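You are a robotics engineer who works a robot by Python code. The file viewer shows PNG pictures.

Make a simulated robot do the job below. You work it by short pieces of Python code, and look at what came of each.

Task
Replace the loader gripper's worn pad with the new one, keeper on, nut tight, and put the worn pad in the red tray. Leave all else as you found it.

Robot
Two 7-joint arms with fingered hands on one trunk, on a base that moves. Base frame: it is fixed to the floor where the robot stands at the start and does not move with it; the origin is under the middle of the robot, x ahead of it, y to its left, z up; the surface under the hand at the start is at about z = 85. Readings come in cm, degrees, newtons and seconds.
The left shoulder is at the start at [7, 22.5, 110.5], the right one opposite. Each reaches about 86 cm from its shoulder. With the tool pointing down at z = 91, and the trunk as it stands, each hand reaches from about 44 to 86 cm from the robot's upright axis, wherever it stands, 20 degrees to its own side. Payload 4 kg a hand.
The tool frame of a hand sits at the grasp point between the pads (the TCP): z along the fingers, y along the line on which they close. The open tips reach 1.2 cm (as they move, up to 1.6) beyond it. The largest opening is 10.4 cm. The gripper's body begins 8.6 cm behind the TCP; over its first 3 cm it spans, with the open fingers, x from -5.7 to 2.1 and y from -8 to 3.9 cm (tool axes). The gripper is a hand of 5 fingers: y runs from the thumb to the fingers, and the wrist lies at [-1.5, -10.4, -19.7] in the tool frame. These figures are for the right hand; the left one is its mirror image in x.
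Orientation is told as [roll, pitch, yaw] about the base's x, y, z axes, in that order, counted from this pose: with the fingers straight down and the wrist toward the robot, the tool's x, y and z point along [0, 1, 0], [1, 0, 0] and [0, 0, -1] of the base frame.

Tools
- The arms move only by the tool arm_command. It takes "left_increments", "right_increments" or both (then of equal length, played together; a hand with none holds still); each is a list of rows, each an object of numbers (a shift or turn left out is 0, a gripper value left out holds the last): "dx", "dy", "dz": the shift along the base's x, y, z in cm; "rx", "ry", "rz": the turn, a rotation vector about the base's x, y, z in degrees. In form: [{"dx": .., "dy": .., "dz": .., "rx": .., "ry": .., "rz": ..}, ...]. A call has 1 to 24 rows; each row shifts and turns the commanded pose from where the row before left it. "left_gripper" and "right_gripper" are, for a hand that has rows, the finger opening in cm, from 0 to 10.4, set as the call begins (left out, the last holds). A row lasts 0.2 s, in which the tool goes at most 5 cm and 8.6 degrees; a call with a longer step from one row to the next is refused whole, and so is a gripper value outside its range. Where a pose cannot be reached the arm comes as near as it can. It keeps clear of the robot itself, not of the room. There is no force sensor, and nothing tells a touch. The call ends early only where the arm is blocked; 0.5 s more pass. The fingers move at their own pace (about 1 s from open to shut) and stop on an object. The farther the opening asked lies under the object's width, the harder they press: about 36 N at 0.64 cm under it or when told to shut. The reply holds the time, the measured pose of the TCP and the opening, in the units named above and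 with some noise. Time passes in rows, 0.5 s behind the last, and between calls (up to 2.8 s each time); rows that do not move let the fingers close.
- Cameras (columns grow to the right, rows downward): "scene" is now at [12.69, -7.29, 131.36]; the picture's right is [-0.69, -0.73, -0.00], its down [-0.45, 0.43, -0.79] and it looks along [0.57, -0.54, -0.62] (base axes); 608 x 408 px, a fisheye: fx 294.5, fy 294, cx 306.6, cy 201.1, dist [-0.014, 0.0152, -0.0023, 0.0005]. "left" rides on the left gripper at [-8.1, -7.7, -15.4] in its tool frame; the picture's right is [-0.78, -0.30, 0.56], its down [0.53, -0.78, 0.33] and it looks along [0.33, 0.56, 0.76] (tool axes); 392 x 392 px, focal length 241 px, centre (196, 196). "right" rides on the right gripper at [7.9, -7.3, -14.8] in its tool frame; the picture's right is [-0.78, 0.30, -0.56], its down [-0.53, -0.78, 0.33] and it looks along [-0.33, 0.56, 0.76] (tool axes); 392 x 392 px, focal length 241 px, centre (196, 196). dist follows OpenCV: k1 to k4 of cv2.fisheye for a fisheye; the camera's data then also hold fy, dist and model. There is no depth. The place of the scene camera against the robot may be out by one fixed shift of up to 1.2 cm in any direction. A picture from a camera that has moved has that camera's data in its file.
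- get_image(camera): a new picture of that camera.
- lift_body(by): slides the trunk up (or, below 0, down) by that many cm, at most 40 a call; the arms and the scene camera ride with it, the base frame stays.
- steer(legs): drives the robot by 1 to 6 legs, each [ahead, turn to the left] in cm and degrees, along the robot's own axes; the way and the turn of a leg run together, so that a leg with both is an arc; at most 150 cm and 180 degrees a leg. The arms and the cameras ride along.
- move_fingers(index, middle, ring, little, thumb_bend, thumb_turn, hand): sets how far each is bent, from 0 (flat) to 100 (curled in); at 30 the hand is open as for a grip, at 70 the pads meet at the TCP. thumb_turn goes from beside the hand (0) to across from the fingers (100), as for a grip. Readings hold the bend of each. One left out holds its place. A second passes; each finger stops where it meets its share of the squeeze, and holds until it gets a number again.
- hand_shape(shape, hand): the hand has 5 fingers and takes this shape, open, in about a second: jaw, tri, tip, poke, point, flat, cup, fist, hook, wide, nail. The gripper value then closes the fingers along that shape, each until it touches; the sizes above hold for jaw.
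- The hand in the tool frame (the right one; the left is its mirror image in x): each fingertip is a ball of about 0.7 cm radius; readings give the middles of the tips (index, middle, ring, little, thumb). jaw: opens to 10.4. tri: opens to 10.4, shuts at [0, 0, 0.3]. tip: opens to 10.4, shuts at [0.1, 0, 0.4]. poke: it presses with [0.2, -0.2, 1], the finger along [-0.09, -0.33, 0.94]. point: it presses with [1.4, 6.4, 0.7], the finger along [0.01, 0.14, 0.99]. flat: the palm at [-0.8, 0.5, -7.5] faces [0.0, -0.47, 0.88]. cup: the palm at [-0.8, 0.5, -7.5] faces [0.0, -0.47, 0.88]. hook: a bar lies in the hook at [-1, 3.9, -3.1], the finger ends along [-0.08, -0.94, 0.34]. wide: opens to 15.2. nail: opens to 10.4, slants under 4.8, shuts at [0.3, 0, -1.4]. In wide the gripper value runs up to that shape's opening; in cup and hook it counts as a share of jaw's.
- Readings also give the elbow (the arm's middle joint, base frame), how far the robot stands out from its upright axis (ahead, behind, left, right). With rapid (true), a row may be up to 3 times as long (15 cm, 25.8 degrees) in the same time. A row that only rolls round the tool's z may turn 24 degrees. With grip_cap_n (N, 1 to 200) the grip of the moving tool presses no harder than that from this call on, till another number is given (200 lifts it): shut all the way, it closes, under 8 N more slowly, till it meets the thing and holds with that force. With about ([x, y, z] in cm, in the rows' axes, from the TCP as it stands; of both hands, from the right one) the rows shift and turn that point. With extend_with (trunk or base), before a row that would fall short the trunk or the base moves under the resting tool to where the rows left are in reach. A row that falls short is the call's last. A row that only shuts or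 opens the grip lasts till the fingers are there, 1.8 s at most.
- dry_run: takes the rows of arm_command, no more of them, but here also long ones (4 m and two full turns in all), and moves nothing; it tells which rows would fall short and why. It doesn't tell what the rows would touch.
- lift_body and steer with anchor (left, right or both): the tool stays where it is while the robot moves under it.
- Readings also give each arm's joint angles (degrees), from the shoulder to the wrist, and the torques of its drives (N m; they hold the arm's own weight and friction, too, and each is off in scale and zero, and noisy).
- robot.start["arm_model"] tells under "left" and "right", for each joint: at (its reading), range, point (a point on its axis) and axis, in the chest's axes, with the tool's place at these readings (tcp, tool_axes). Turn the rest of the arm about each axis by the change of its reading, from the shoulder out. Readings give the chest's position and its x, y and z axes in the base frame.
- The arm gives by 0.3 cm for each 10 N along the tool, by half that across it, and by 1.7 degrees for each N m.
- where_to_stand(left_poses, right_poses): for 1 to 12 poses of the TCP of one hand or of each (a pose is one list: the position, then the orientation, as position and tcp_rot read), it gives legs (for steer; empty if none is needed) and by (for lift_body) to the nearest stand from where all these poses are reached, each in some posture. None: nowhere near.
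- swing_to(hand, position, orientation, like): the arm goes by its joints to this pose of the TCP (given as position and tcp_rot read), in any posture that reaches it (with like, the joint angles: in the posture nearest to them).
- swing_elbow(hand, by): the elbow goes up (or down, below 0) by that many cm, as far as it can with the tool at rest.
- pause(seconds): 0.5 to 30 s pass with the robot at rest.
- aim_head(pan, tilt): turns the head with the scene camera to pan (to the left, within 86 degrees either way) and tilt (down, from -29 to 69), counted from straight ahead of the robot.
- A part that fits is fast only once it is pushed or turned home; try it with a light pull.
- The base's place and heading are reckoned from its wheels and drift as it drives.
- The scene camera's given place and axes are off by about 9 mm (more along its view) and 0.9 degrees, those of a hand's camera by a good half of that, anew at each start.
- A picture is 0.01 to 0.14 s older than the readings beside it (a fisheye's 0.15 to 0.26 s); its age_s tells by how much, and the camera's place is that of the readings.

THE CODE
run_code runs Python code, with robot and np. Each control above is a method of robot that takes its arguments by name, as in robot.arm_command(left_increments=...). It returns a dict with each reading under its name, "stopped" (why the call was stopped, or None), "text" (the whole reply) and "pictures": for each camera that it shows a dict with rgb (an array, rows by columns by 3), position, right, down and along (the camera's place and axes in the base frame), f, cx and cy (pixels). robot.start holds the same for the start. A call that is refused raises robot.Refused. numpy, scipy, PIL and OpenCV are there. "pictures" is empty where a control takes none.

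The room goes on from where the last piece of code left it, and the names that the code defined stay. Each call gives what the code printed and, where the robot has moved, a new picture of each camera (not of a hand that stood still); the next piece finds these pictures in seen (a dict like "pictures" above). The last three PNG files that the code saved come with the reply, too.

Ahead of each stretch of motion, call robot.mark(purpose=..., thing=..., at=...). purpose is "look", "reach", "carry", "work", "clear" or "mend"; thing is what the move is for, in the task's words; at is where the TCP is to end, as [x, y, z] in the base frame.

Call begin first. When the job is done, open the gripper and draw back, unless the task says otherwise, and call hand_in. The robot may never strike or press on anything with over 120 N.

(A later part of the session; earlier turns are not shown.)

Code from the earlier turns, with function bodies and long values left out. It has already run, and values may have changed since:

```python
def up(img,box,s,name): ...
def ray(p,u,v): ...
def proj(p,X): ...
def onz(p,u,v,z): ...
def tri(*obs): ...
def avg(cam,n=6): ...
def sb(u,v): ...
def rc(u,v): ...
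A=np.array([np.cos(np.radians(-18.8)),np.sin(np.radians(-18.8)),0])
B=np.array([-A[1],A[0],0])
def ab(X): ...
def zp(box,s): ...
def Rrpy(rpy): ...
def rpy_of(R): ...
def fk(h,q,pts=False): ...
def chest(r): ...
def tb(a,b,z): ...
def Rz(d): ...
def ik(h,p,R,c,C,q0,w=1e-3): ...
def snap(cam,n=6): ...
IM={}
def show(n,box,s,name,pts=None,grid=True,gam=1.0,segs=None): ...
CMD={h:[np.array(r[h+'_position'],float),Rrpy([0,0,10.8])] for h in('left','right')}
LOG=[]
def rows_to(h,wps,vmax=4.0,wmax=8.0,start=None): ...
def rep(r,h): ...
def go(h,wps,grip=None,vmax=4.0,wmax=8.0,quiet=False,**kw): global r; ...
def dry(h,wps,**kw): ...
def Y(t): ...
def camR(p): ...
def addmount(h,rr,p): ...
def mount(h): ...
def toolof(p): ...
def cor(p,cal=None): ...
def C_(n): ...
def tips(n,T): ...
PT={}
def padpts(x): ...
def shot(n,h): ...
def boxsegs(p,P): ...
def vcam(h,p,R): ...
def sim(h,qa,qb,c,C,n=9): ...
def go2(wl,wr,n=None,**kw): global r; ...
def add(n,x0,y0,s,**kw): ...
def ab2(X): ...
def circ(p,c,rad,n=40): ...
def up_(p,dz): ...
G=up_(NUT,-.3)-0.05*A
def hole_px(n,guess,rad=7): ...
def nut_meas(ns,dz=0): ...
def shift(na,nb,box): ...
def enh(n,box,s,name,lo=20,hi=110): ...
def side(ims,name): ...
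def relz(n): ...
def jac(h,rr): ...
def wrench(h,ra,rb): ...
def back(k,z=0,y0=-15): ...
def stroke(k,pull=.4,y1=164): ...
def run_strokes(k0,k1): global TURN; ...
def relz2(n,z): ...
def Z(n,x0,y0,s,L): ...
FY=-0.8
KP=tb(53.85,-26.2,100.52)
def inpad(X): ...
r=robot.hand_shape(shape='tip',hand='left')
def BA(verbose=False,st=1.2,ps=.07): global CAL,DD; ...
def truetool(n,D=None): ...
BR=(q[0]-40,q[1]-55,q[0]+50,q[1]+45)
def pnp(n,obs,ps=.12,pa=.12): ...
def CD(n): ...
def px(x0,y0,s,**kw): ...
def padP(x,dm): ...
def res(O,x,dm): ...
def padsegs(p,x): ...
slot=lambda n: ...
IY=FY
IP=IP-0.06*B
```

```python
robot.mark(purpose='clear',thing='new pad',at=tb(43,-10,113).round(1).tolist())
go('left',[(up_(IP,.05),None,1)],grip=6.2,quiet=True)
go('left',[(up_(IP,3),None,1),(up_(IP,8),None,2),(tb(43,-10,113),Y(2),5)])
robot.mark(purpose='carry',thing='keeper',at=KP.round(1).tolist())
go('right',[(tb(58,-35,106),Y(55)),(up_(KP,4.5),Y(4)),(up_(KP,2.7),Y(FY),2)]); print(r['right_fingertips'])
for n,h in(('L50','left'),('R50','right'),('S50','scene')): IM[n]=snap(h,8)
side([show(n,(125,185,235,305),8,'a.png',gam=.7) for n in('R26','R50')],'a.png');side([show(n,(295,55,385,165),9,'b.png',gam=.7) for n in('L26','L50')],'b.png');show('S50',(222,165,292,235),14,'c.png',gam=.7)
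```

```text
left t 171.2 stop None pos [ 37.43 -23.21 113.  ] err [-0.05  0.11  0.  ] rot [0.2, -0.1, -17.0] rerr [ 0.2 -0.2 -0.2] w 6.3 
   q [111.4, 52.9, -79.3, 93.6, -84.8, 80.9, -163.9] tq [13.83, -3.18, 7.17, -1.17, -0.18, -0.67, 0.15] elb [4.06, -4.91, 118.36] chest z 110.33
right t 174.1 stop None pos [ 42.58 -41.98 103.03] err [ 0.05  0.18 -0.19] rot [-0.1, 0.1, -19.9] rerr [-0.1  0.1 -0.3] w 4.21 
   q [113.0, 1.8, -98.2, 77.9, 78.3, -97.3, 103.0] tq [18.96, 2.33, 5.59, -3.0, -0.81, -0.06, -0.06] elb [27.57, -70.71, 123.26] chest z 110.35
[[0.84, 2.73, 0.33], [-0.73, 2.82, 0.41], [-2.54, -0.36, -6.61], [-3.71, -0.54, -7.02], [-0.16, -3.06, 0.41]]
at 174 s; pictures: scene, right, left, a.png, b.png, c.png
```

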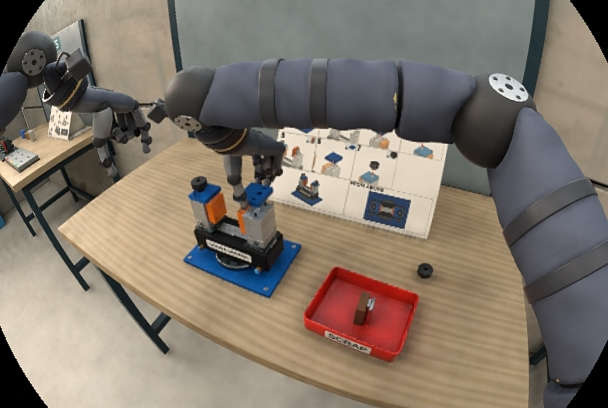

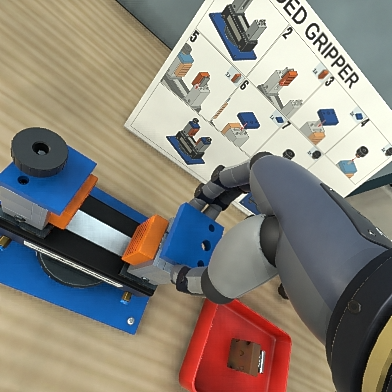

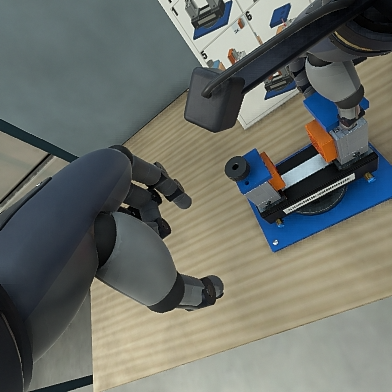

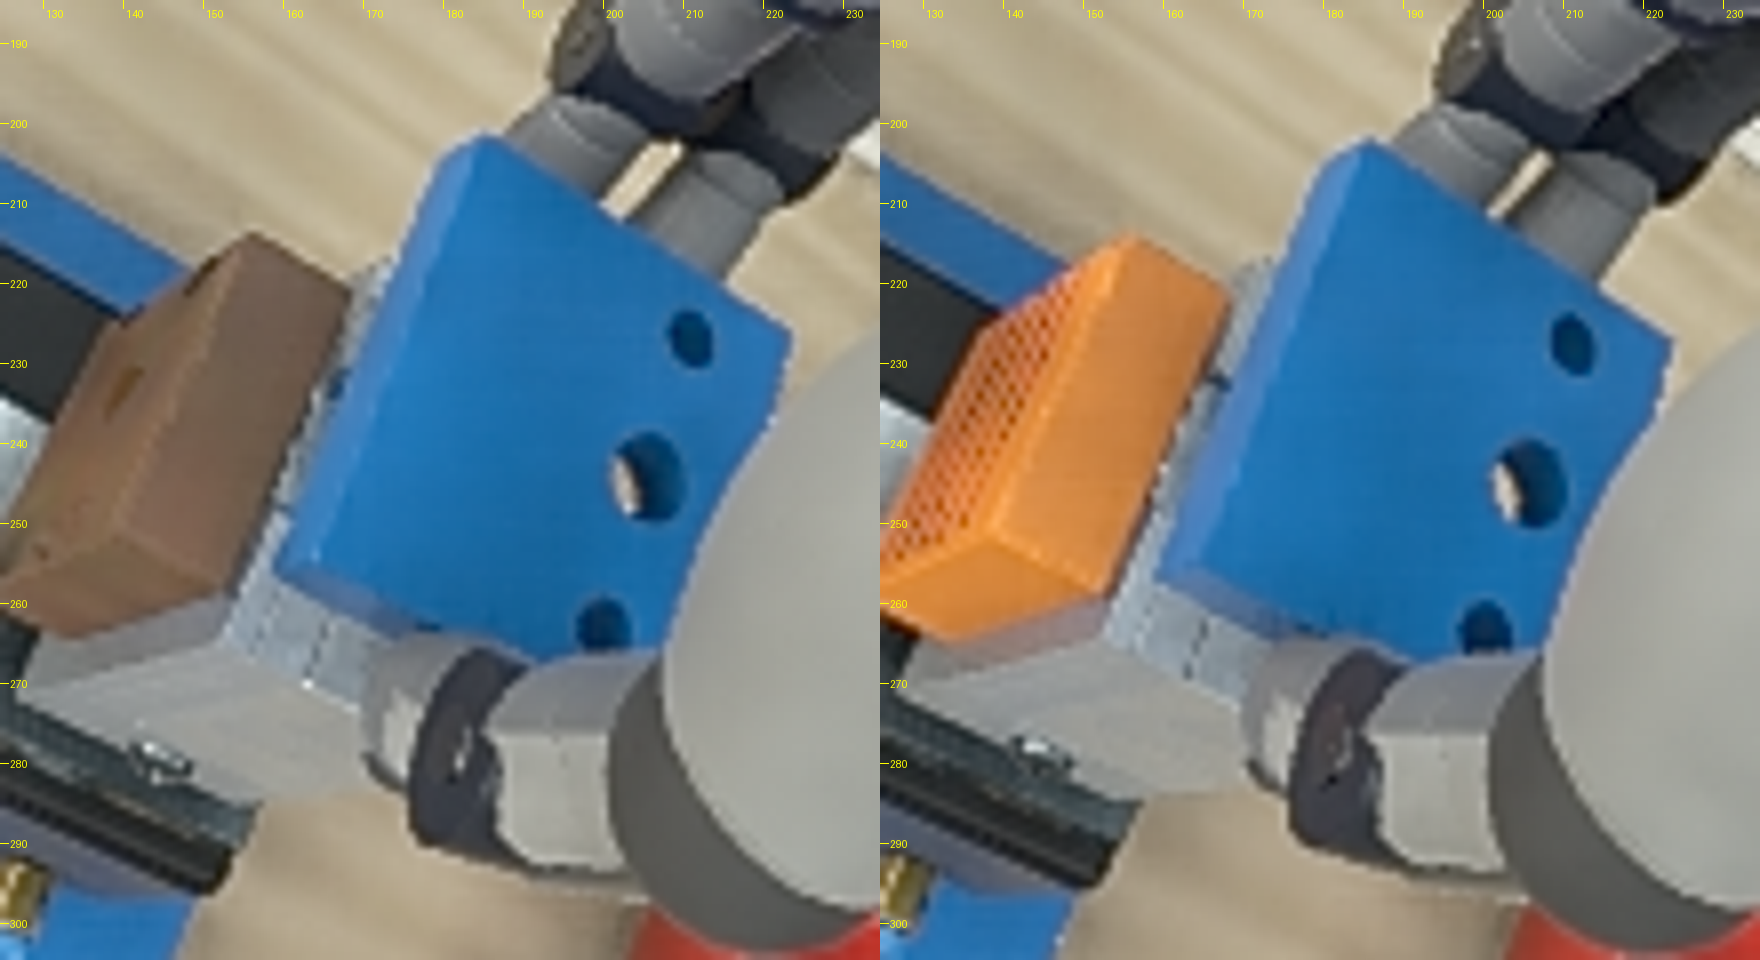

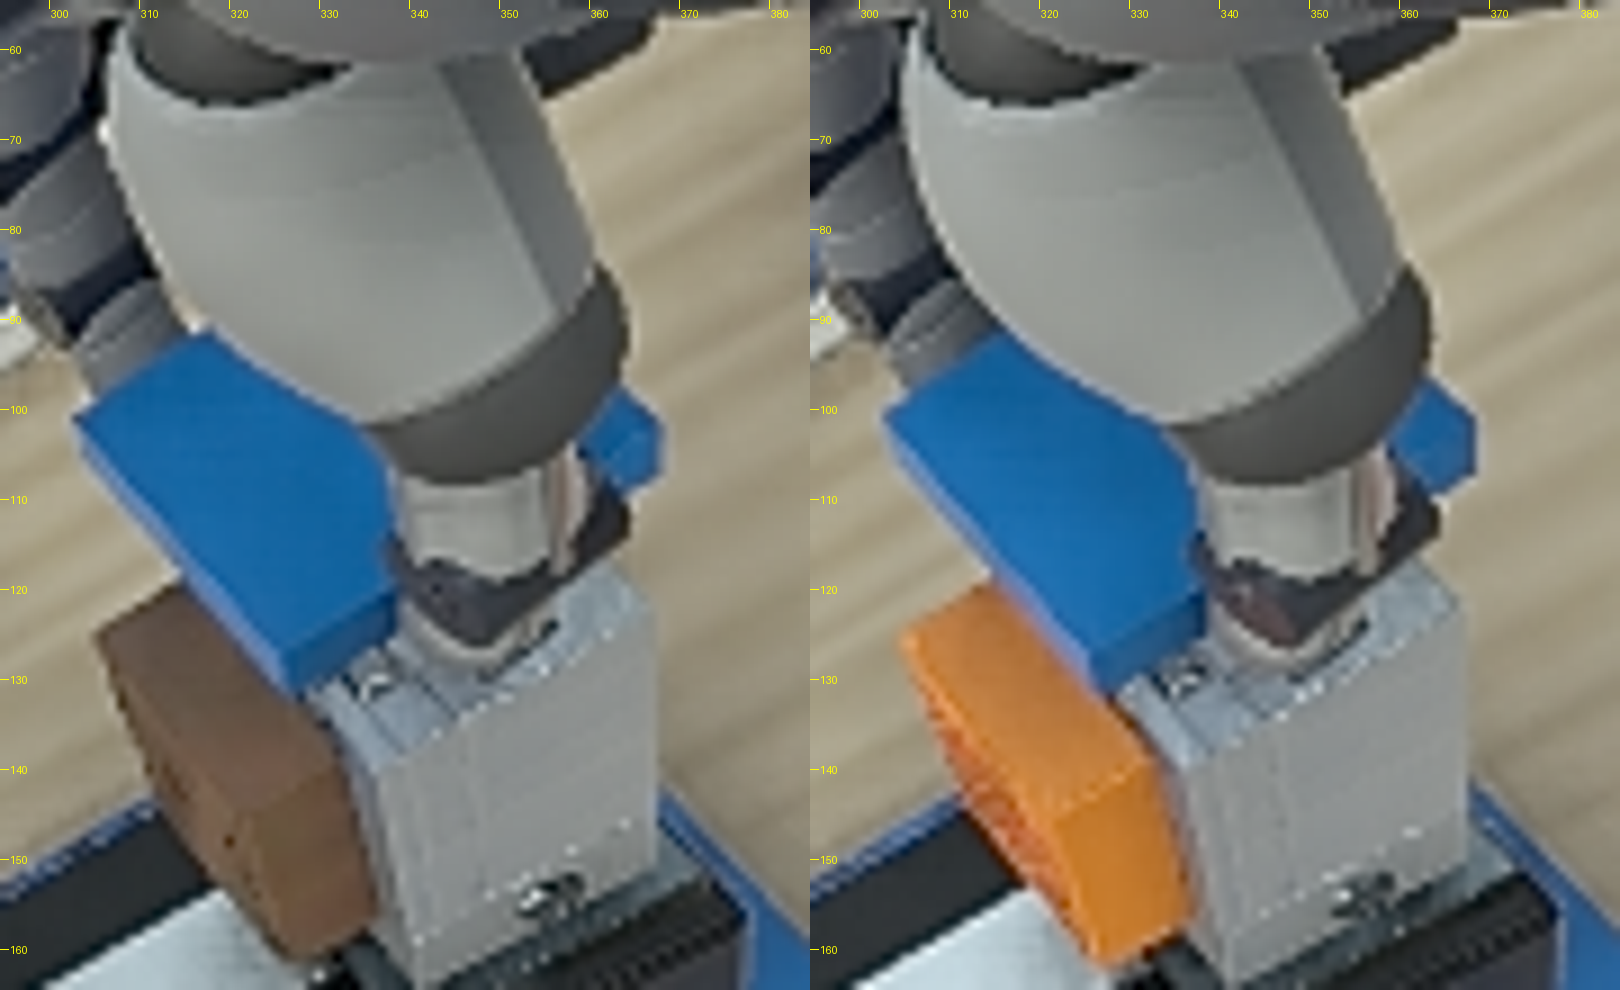

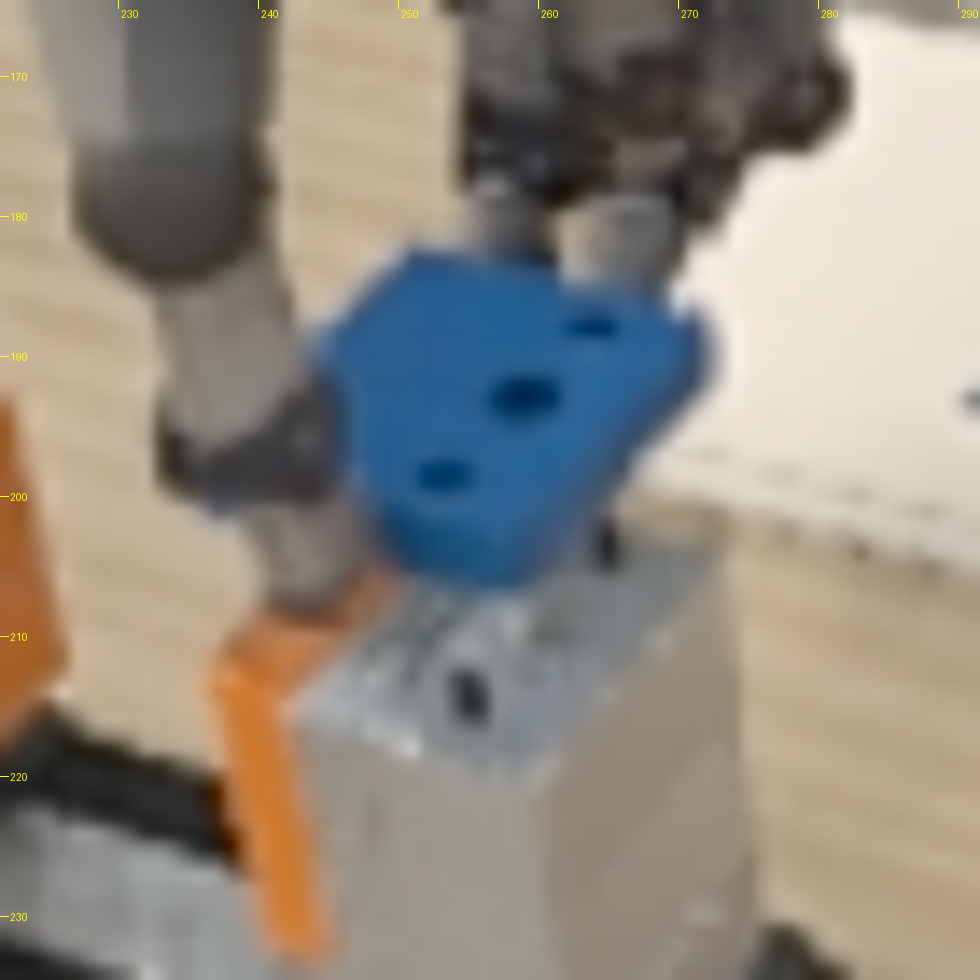

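```python
KP2=KP+0.04*A
go('right',[(up_(KP2,2.2),None,1),(up_(KP2,1.6),None,2)])
ok=r['right_position'][2]-CMD['right'][0][2]<0.1
if ok: go('right',[(up_(KP2,.9),None,2)])
for n,h in(('L51','left'),('R51','right')): IM[n]=snap(h,6)
side([show(n,(135,185,235,300),8,'a.png',gam=.7) for n in('R25','R51')],'a.png')
```

```text
right t 175.0 stop None pos [ 42.55 -42.   101.95] err [-0.02  0.17 -0.17] rot [-0.1, 0.1, -19.8] rerr [-0.1  0.1 -0.2] w 4.21 
   q [112.0, 1.9, -98.7, 78.6, 77.4, -96.6, 103.8] tq [18.16, 2.4, 5.38, -2.75, -0.9, -0.09, 0.02] elb [28.23, -70.54, 122.46] chest z 110.35
right t 175.7 stop None pos [ 42.51 -41.99 101.3 ] err [-0.06  0.18 -0.12] rot [-0.1, 0.1, -19.8] rerr [-0.1  0.1 -0.2] w 4.21 
   q [111.3, 2.0, -99.0, 78.9, 76.9, -96.3, 104.3] tq [18.65, 2.85, 5.5, -2.31, -0.94, -0.08, 0.01] elb [27.96, -70.58, 122.09] chest z 110.35
at 176 s; pictures: scene, right, a.png
```

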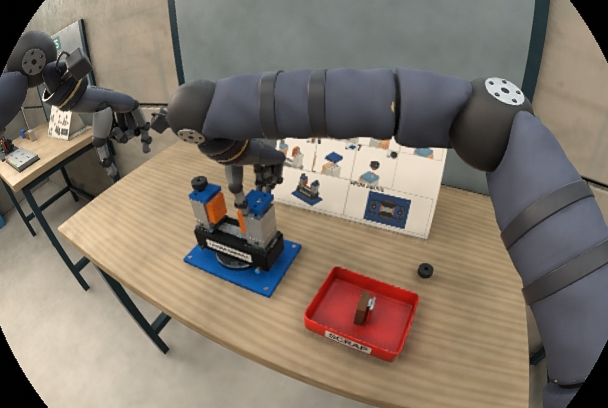

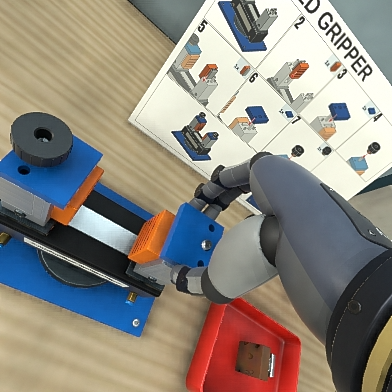

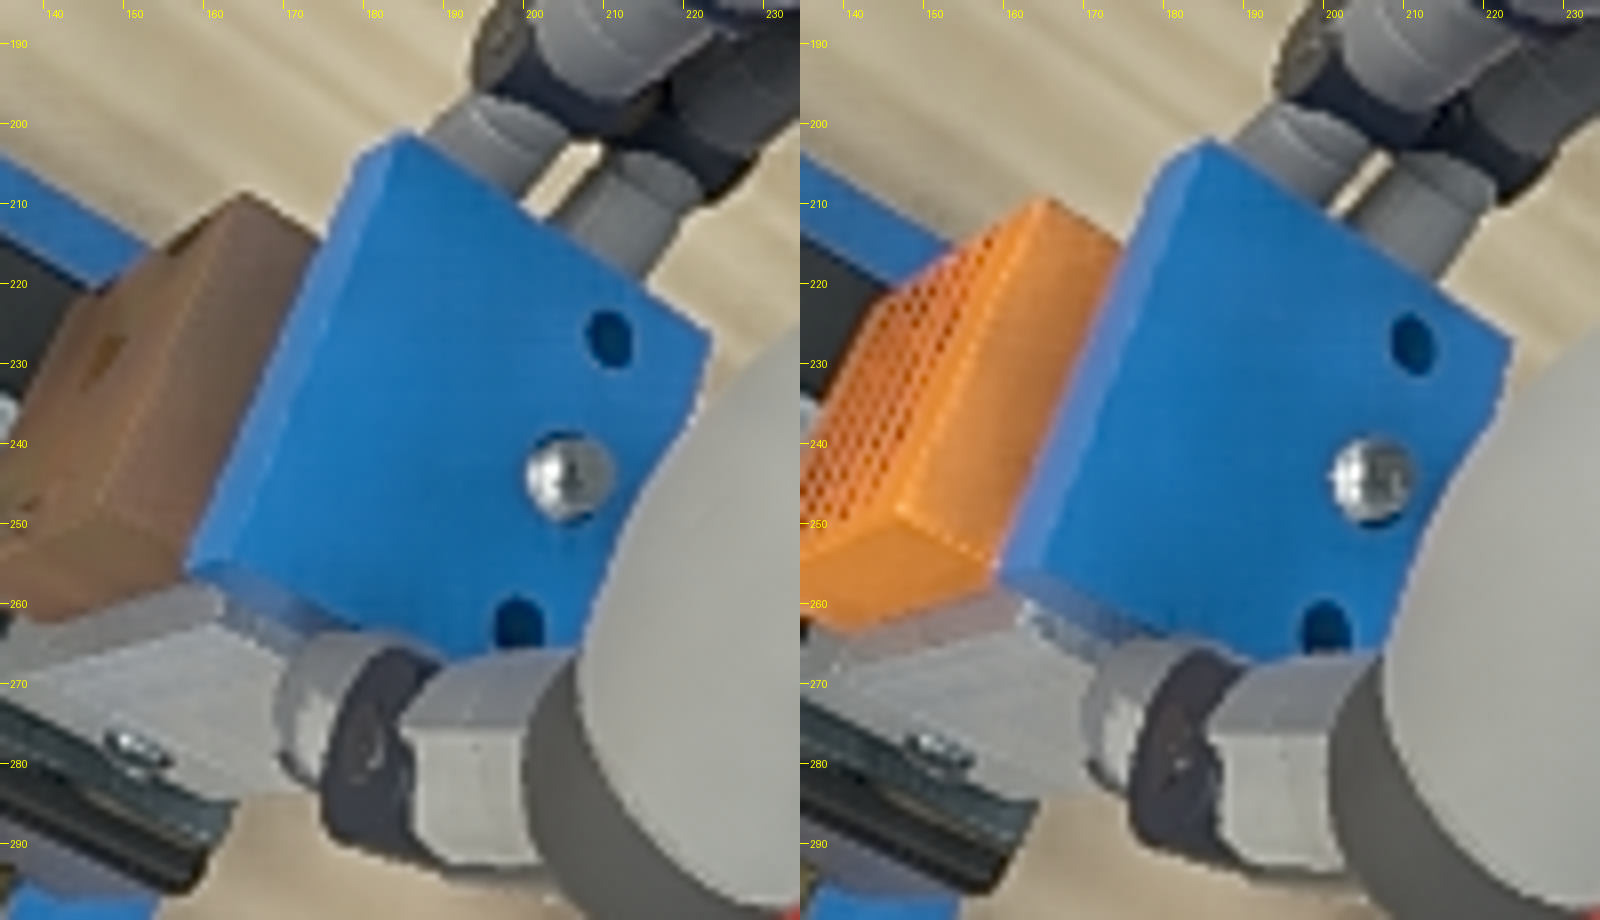

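```python
robot.mark(purpose='work',thing='keeper',at=KP2.round(1).tolist())
go('right',[(up_(KP2,.1),None,3),(up_(KP2,-.35),None,2)]); print(wrench('right',LOG[-1],LOG[-2])[0],r['right_fingertips'])
for n,h in(('L52','left'),('R52','right')): IM[n]=snap(h,6)
side([show(n,(135,185,235,300),8,'a.png',gam=.7) for n in('R24','R52')],'a.png');side([show(n,(295,85,385,165),9,'b.png',gam=.7) for n in('L24','L52')],'b.png')
```

```text
right t 176.9 stop None pos [ 42.65 -42.08 100.28] err [0.08 0.09 0.11] rot [0.0, 0.0, -19.9] rerr [ 0.   0.  -0.3] w 4.2 
   q [110.4, 2.1, -99.4, 79.6, 75.9, -95.8, 105.2] tq [14.89, 2.13, 4.28, -1.57, -0.14, -0.15, -0.04] elb [28.1, -70.63, 121.76] chest z 110.36
[-0.7  -0.21 -5.8  -0.1   0.03 -0.11] [[0.84, 2.73, 0.33], [-0.73, 2.82, 0.41], [-2.54, -0.36, -6.61], [-3.71, -0.54, -7.02], [-0.16, -3.06, 0.41]]
at 177 s; pictures: scene, right, a.png, b.png
```

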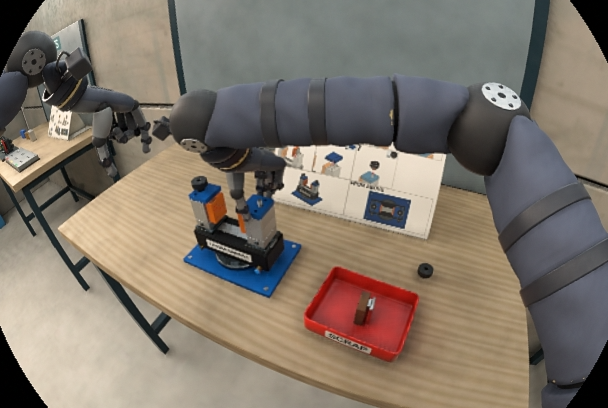

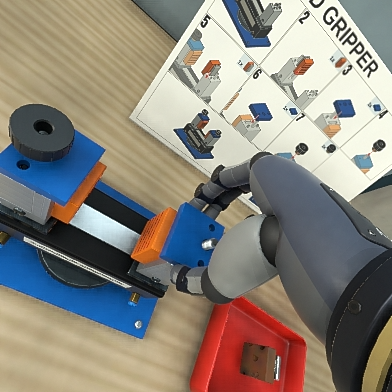

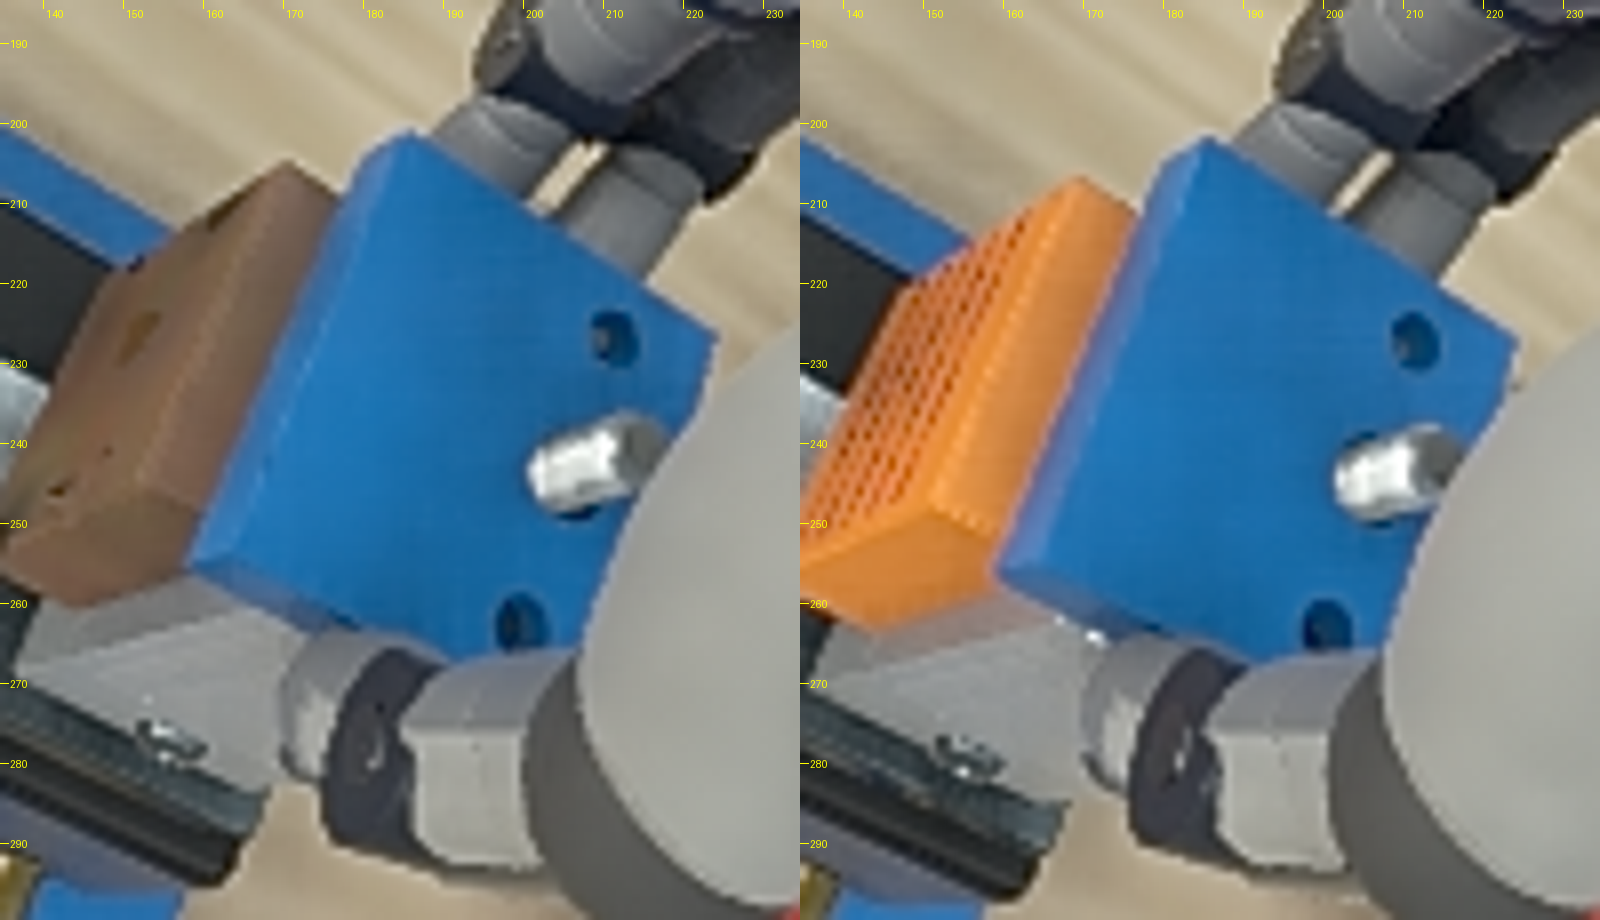

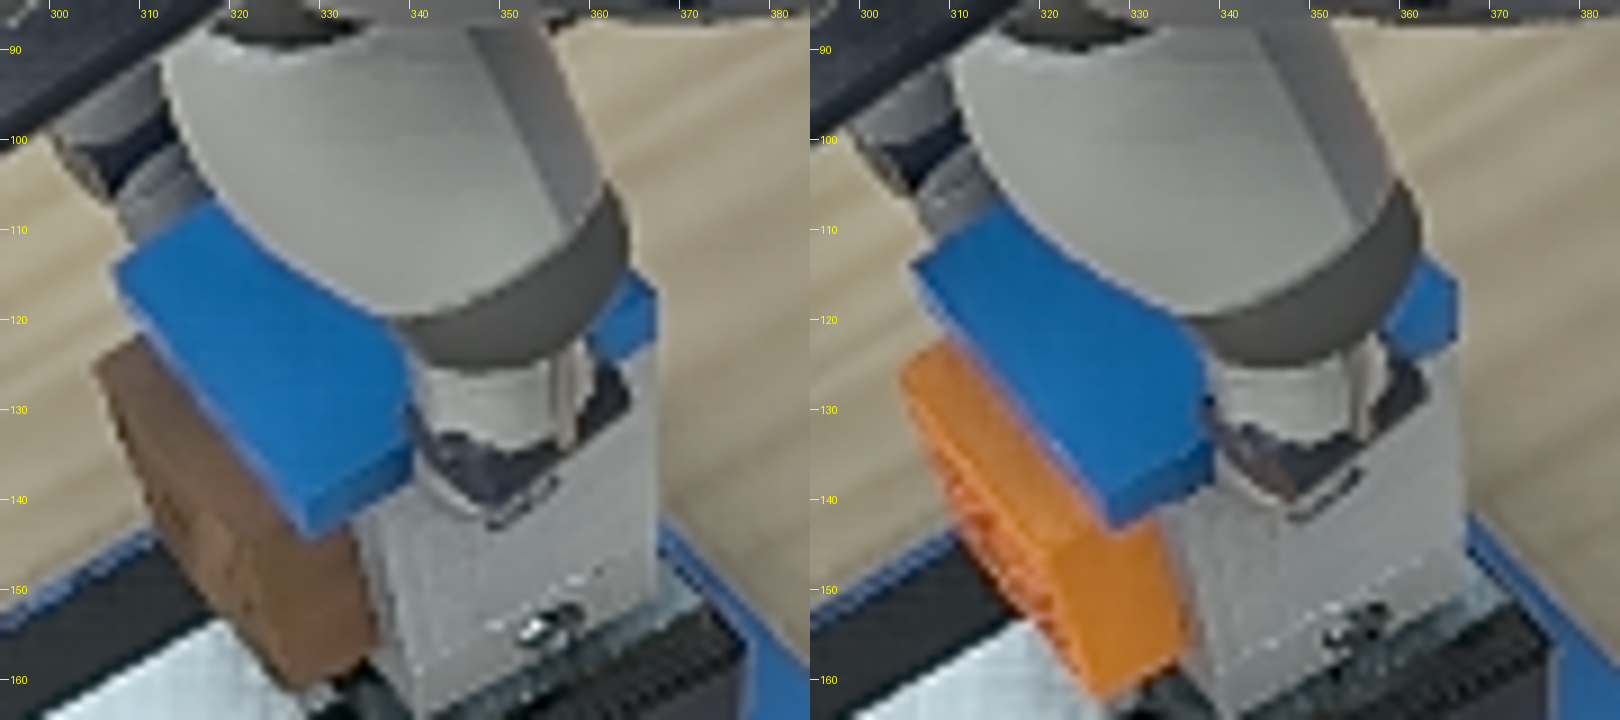

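```python
g=tb(62,-58,87.2)
ob=[(C_(n),*hole_px(n,proj(C_(n),g),rad)) for n,rad in(('R22',7),('L37',8),('L36',6),('R37',4),('S50',3))]
NT,e=tri(*ob); print(ab2(NT),e,[np.round(o[1:],1) for o in ob])
robot.mark(purpose='clear',thing='keeper',at=up_(KP,4).round(1).tolist())
go('right',[(up_(KP2,0),None,1)],grip=6.8,quiet=True)
go('right',[(up_(KP2,4),None,2)],quiet=True)
NGp=up_(NT,-.3)
robot.mark(purpose='reach',thing='nut',at=NGp.round(1).tolist())
go('right',[(tb(56,-36,106),Y(30)),(tb(61,-55,96),Y(75)),(up_(NGp,2.6),Y(80),3)],grip=5.2)
for n,h in(('L53','left'),('R53','right')): IM[n]=snap(h,8)
side([show(n,(295,80,385,170),9,'b.png',gam=.7) for n in('L20','L53')],'b.png');show('R53',(140,185,230,295),9,'a.png',gam=.6,segs=[circ(C_('R53'),NT,1.6),circ(C_('R53'),NT,.45)])
```

```text
[ 62.22 -58.09  87.18] [0.1, 0.05, 0.06, 0.01, 0.09] [array([175. , 247.3]), array([367. , 140.9]), array([243.9,  80.1]), array([145.8, 184.6]), array([425.5, 268.4])]
right t 181.9 stop None pos [ 40.36 -75.27  89.19] err [ 0.18 -0.23 -0.29] rot [0.2, -0.1, 60.7] rerr [ 0.2  0.1 -0.5] w 5.14 
   q [89.9, 75.2, -92.8, 111.0, 99.9, -51.6, -18.1] tq [11.11, 0.71, 6.69, 0.07, 0.04, 0.84, 0.05] elb [14.14, -106.48, 110.63] chest z 110.62
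at 182 s; pictures: scene, right, b.png, a.png
```

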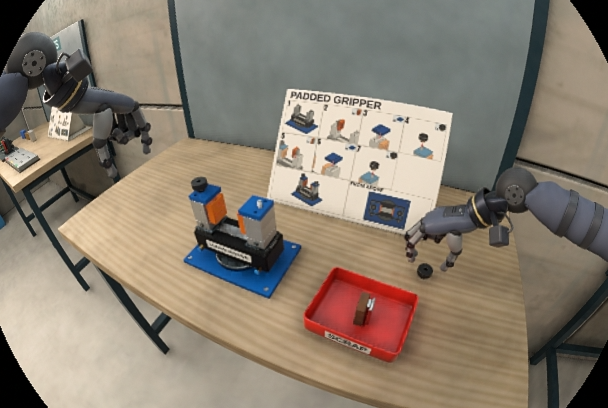

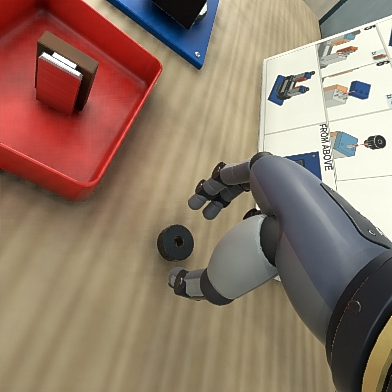

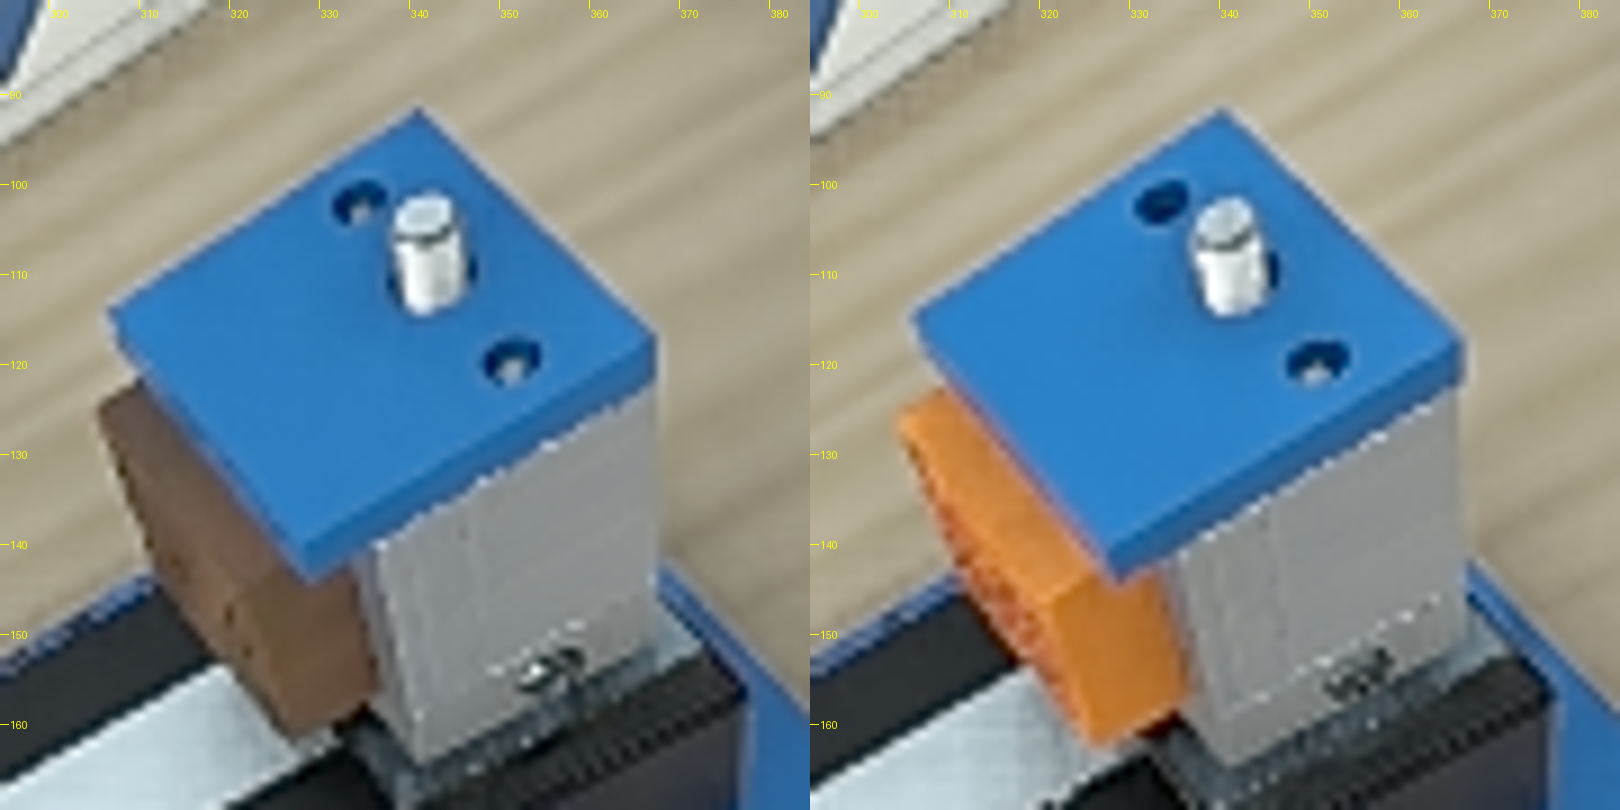

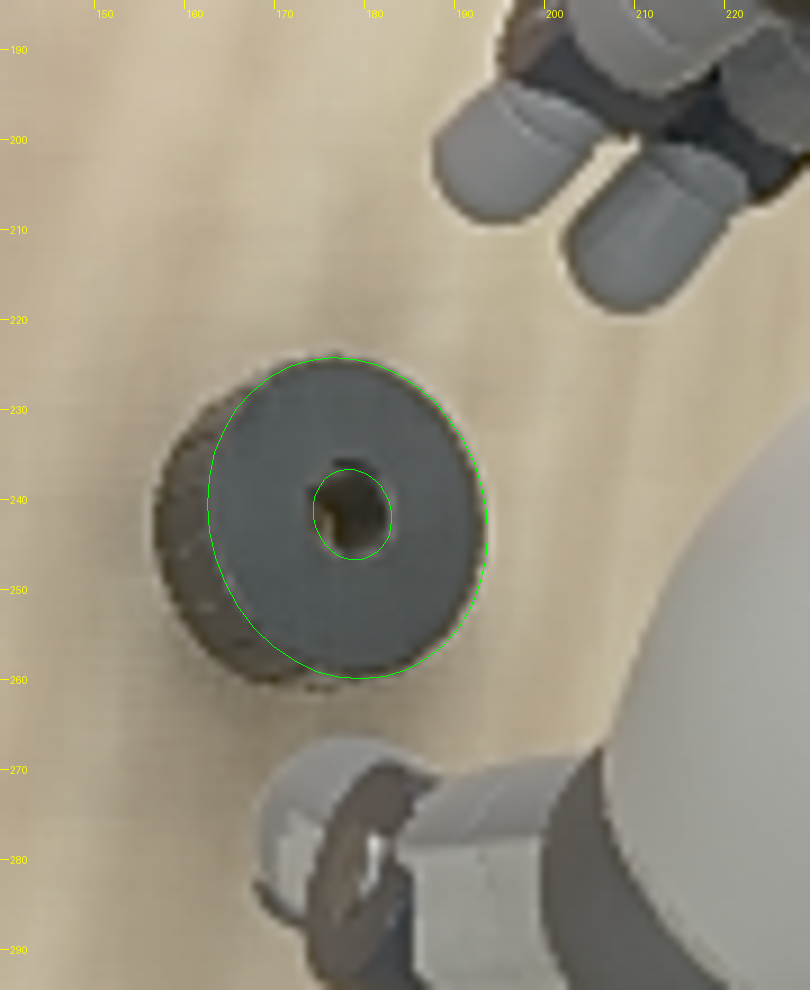

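```python
tp,tR=toolof(IM['R53']); print('nut in tool',(tR.T@(NT-tp)).round(2),'reading',(Rrpy(r['right_tcp_rot']).T@(NT-r['right_position'])).round(2))
off=(tp+np.array(r['right_position']))/2-CMD['right'][0]; print(off)
NGp=up_(NT,-.3)-off*[.8,.8,.7]
go('right',[(NGp,None,3)],quiet=True); shot('R54','right')
go('right',[(None,None,1)],grip=0,grip_cap_n=18); print(r['right_fingertips']); shot('R55','right')
robot.mark(purpose='carry',thing='nut',at=up_(G,1.5).round(1).tolist())
go('right',[(up_(NGp,2),None,1),(tb(60,-53,98),Y(85)),(tb(55.5,-34,107),Y(110)),(up_(G,3.0),Y(120),3)]); print(r['right_fingertips'])
for n,h in(('L56','left'),('R56','right'),('S56','scene')): IM[n]=snap(h,8)
side([show(n,(160,200,225,280),9,'a.png',gam=.6) for n in('R11','R55','R56')],'a.png');show('L56',(295,50,385,150),11,'b.png',gam=.6);show('S56',(228,160,292,230),14,'c.png',gam=.6)
```

```text
nut in tool [ 0.22 -0.03  2.17] reading [0.26 0.11 2.01]
[ 0.19404628 -0.15999242 -0.20830856]
right t 184.5 stop None pos [ 40.13 -75.09  86.83] err [ 0.11 -0.18 -0.2 ] rot [0.1, -0.1, 60.7] rerr [ 0.1  0.  -0.5] w 2.26 
   q [90.3, 75.0, -97.4, 111.3, 98.5, -47.6, -18.1] tq [11.12, 0.19, 6.84, -0.07, 0.12, 0.78, 0.0] elb [13.63, -106.27, 110.35] chest z 110.47
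[[0.97, 1.48, 0.39], [-0.79, 1.71, 0.39], [-2.47, -0.65, -5.62], [-3.62, -0.71, -6.33], [0.08, -2.27, 0.32]]
right t 187.8 stop None pos [ 42.17 -43.15 105.04] err [-0.07 -0.08 -0.31] rot [-0.1, -0.2, 100.9] rerr [ 0.2 -0.1 -0.3] w 1.95 
   q [101.8, 16.8, -83.2, 67.1, 119.5, -74.1, -38.8] tq [20.26, 0.79, 6.28, -0.73, 0.31, 0.73, 0.04] elb [29.96, -78.93, 117.55] chest z 110.63
[[0.97, 1.48, 0.39], [-0.89, 1.62, 0.42], [-2.55, -0.44, -6.62], [-3.69, -0.47, -7.05], [-0.04, -2.12, 0.31]]
at 188 s; pictures: scene, right, a.png, b.png, c.png
```

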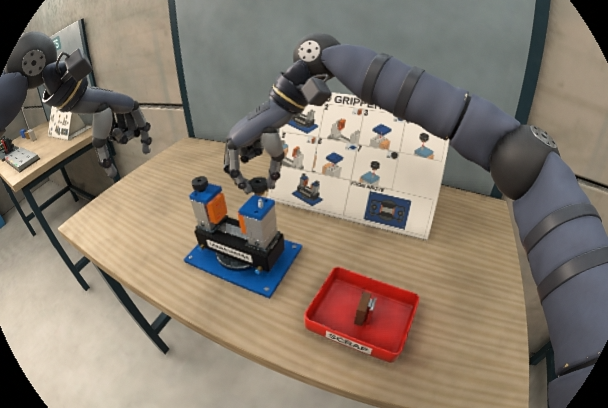

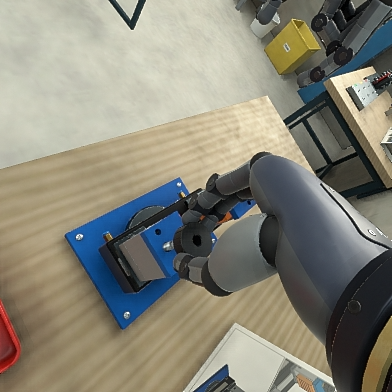

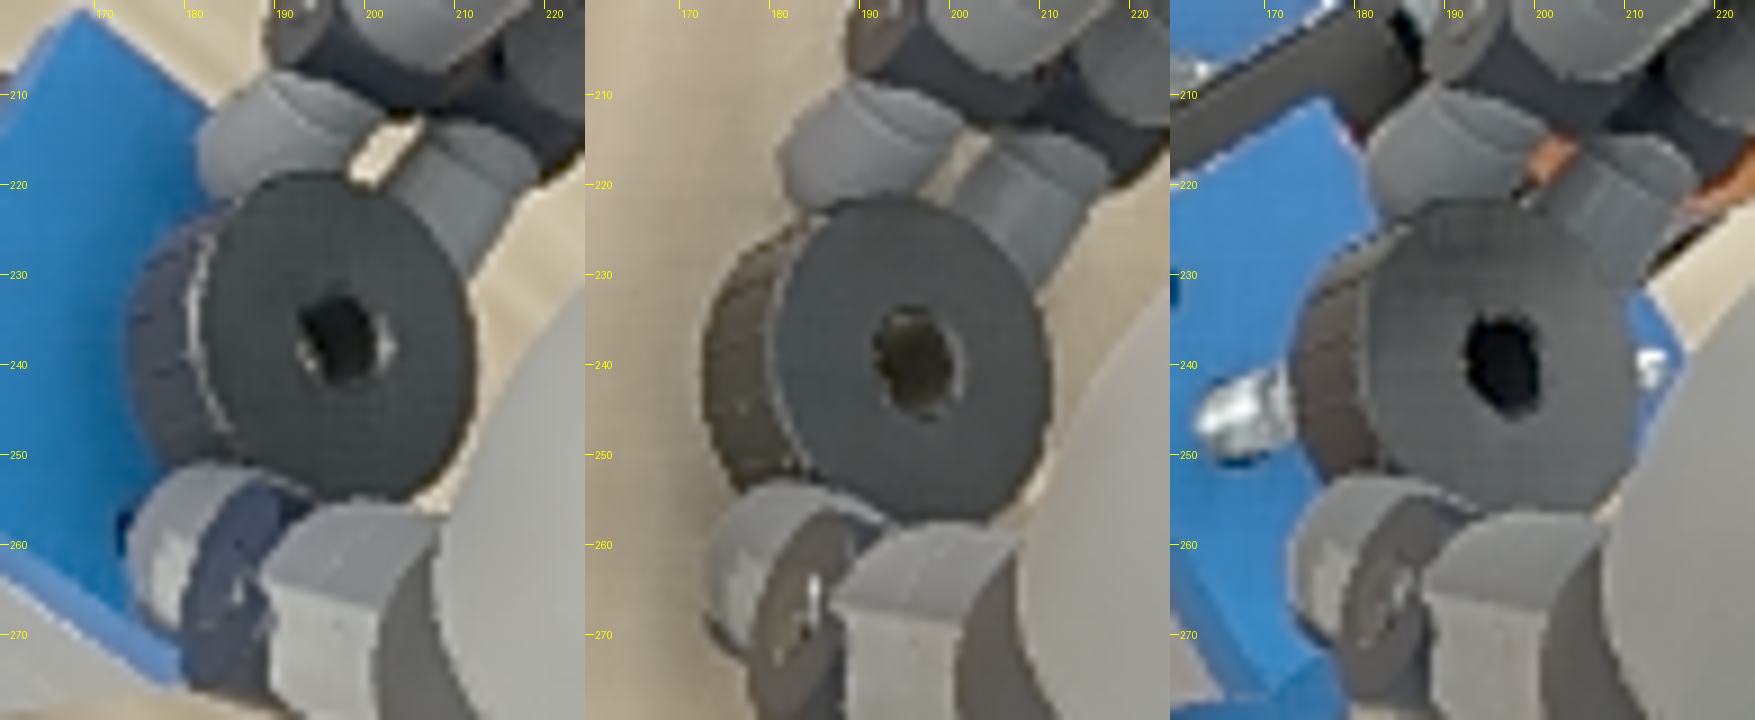

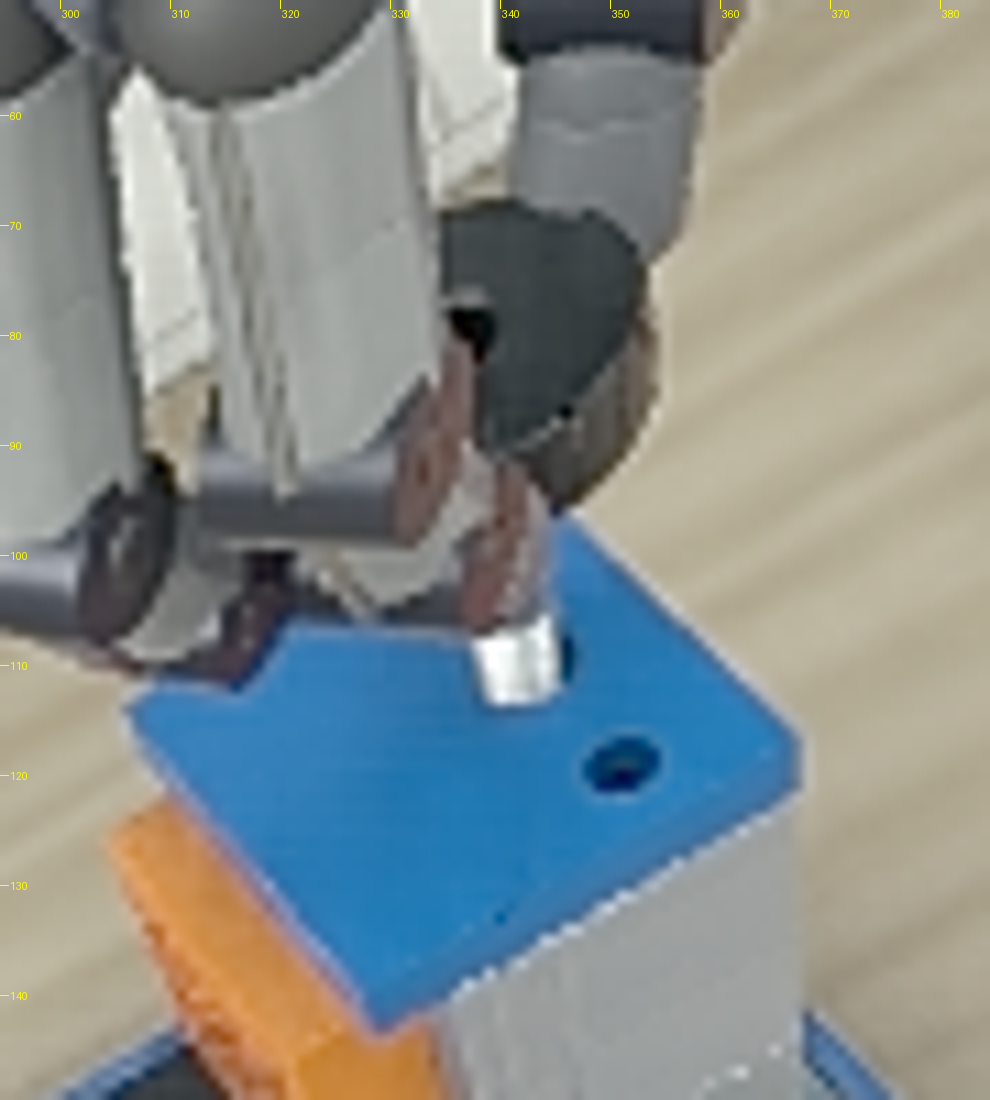

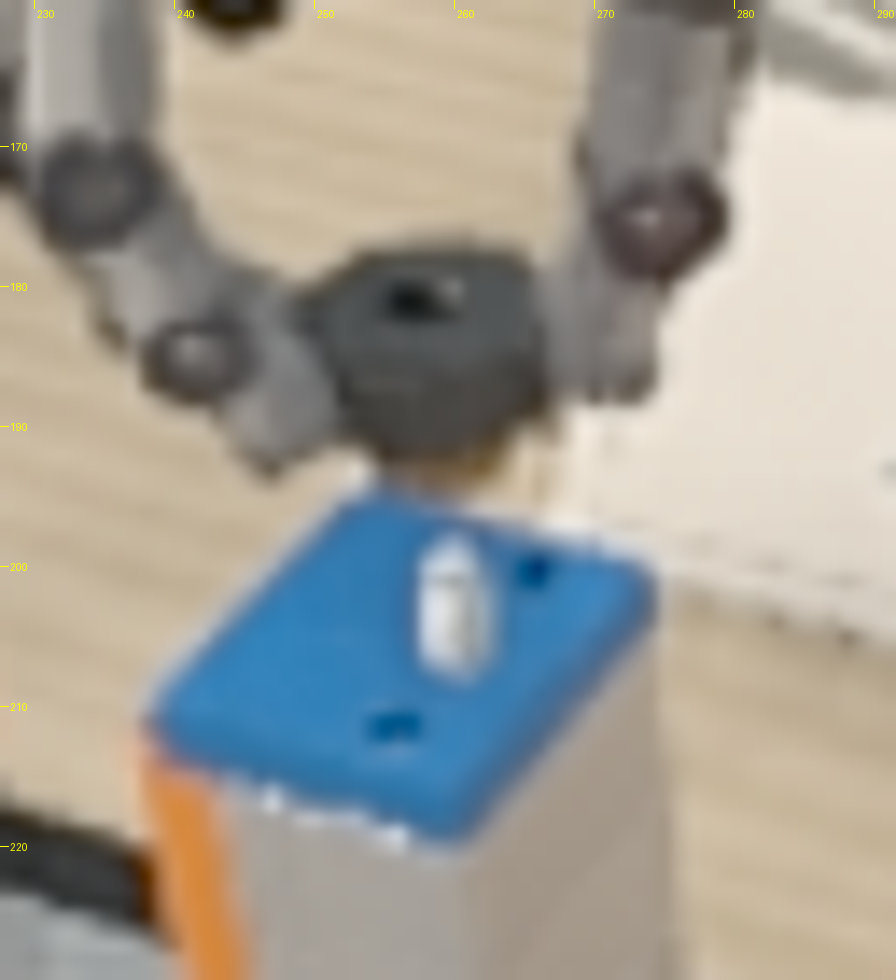

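```python
p=C_('R56');show('R56',(60,170,220,330),8,'a.png',gam=.7,pts=[proj(p,PT[k]) for k in('sFR','sBR','sFL','pR','kFR','kBR','kFL','stud')]+[proj(p,up_(PT['stud'],-1.38))])
print({k:proj(p,PT[k]).round(1) for k in('sFR','sBR','sFL','pR','kFR','kBR','kFL','stud')})
```

```text
{'sFR': array([ 80.3, 235.5]), 'sBR': array([128.1, 313.1]), 'sFL': array([179.5, 183.5]), 'pR': array([159.8, 230.1]), 'kFR': array([145.6, 230.1]), 'kBR': array([173.4, 273.9]), 'kFL': array([177.6, 208.7]), 'stud': array([175.6, 242.1])}
at 188 s; pictures: a.png
```

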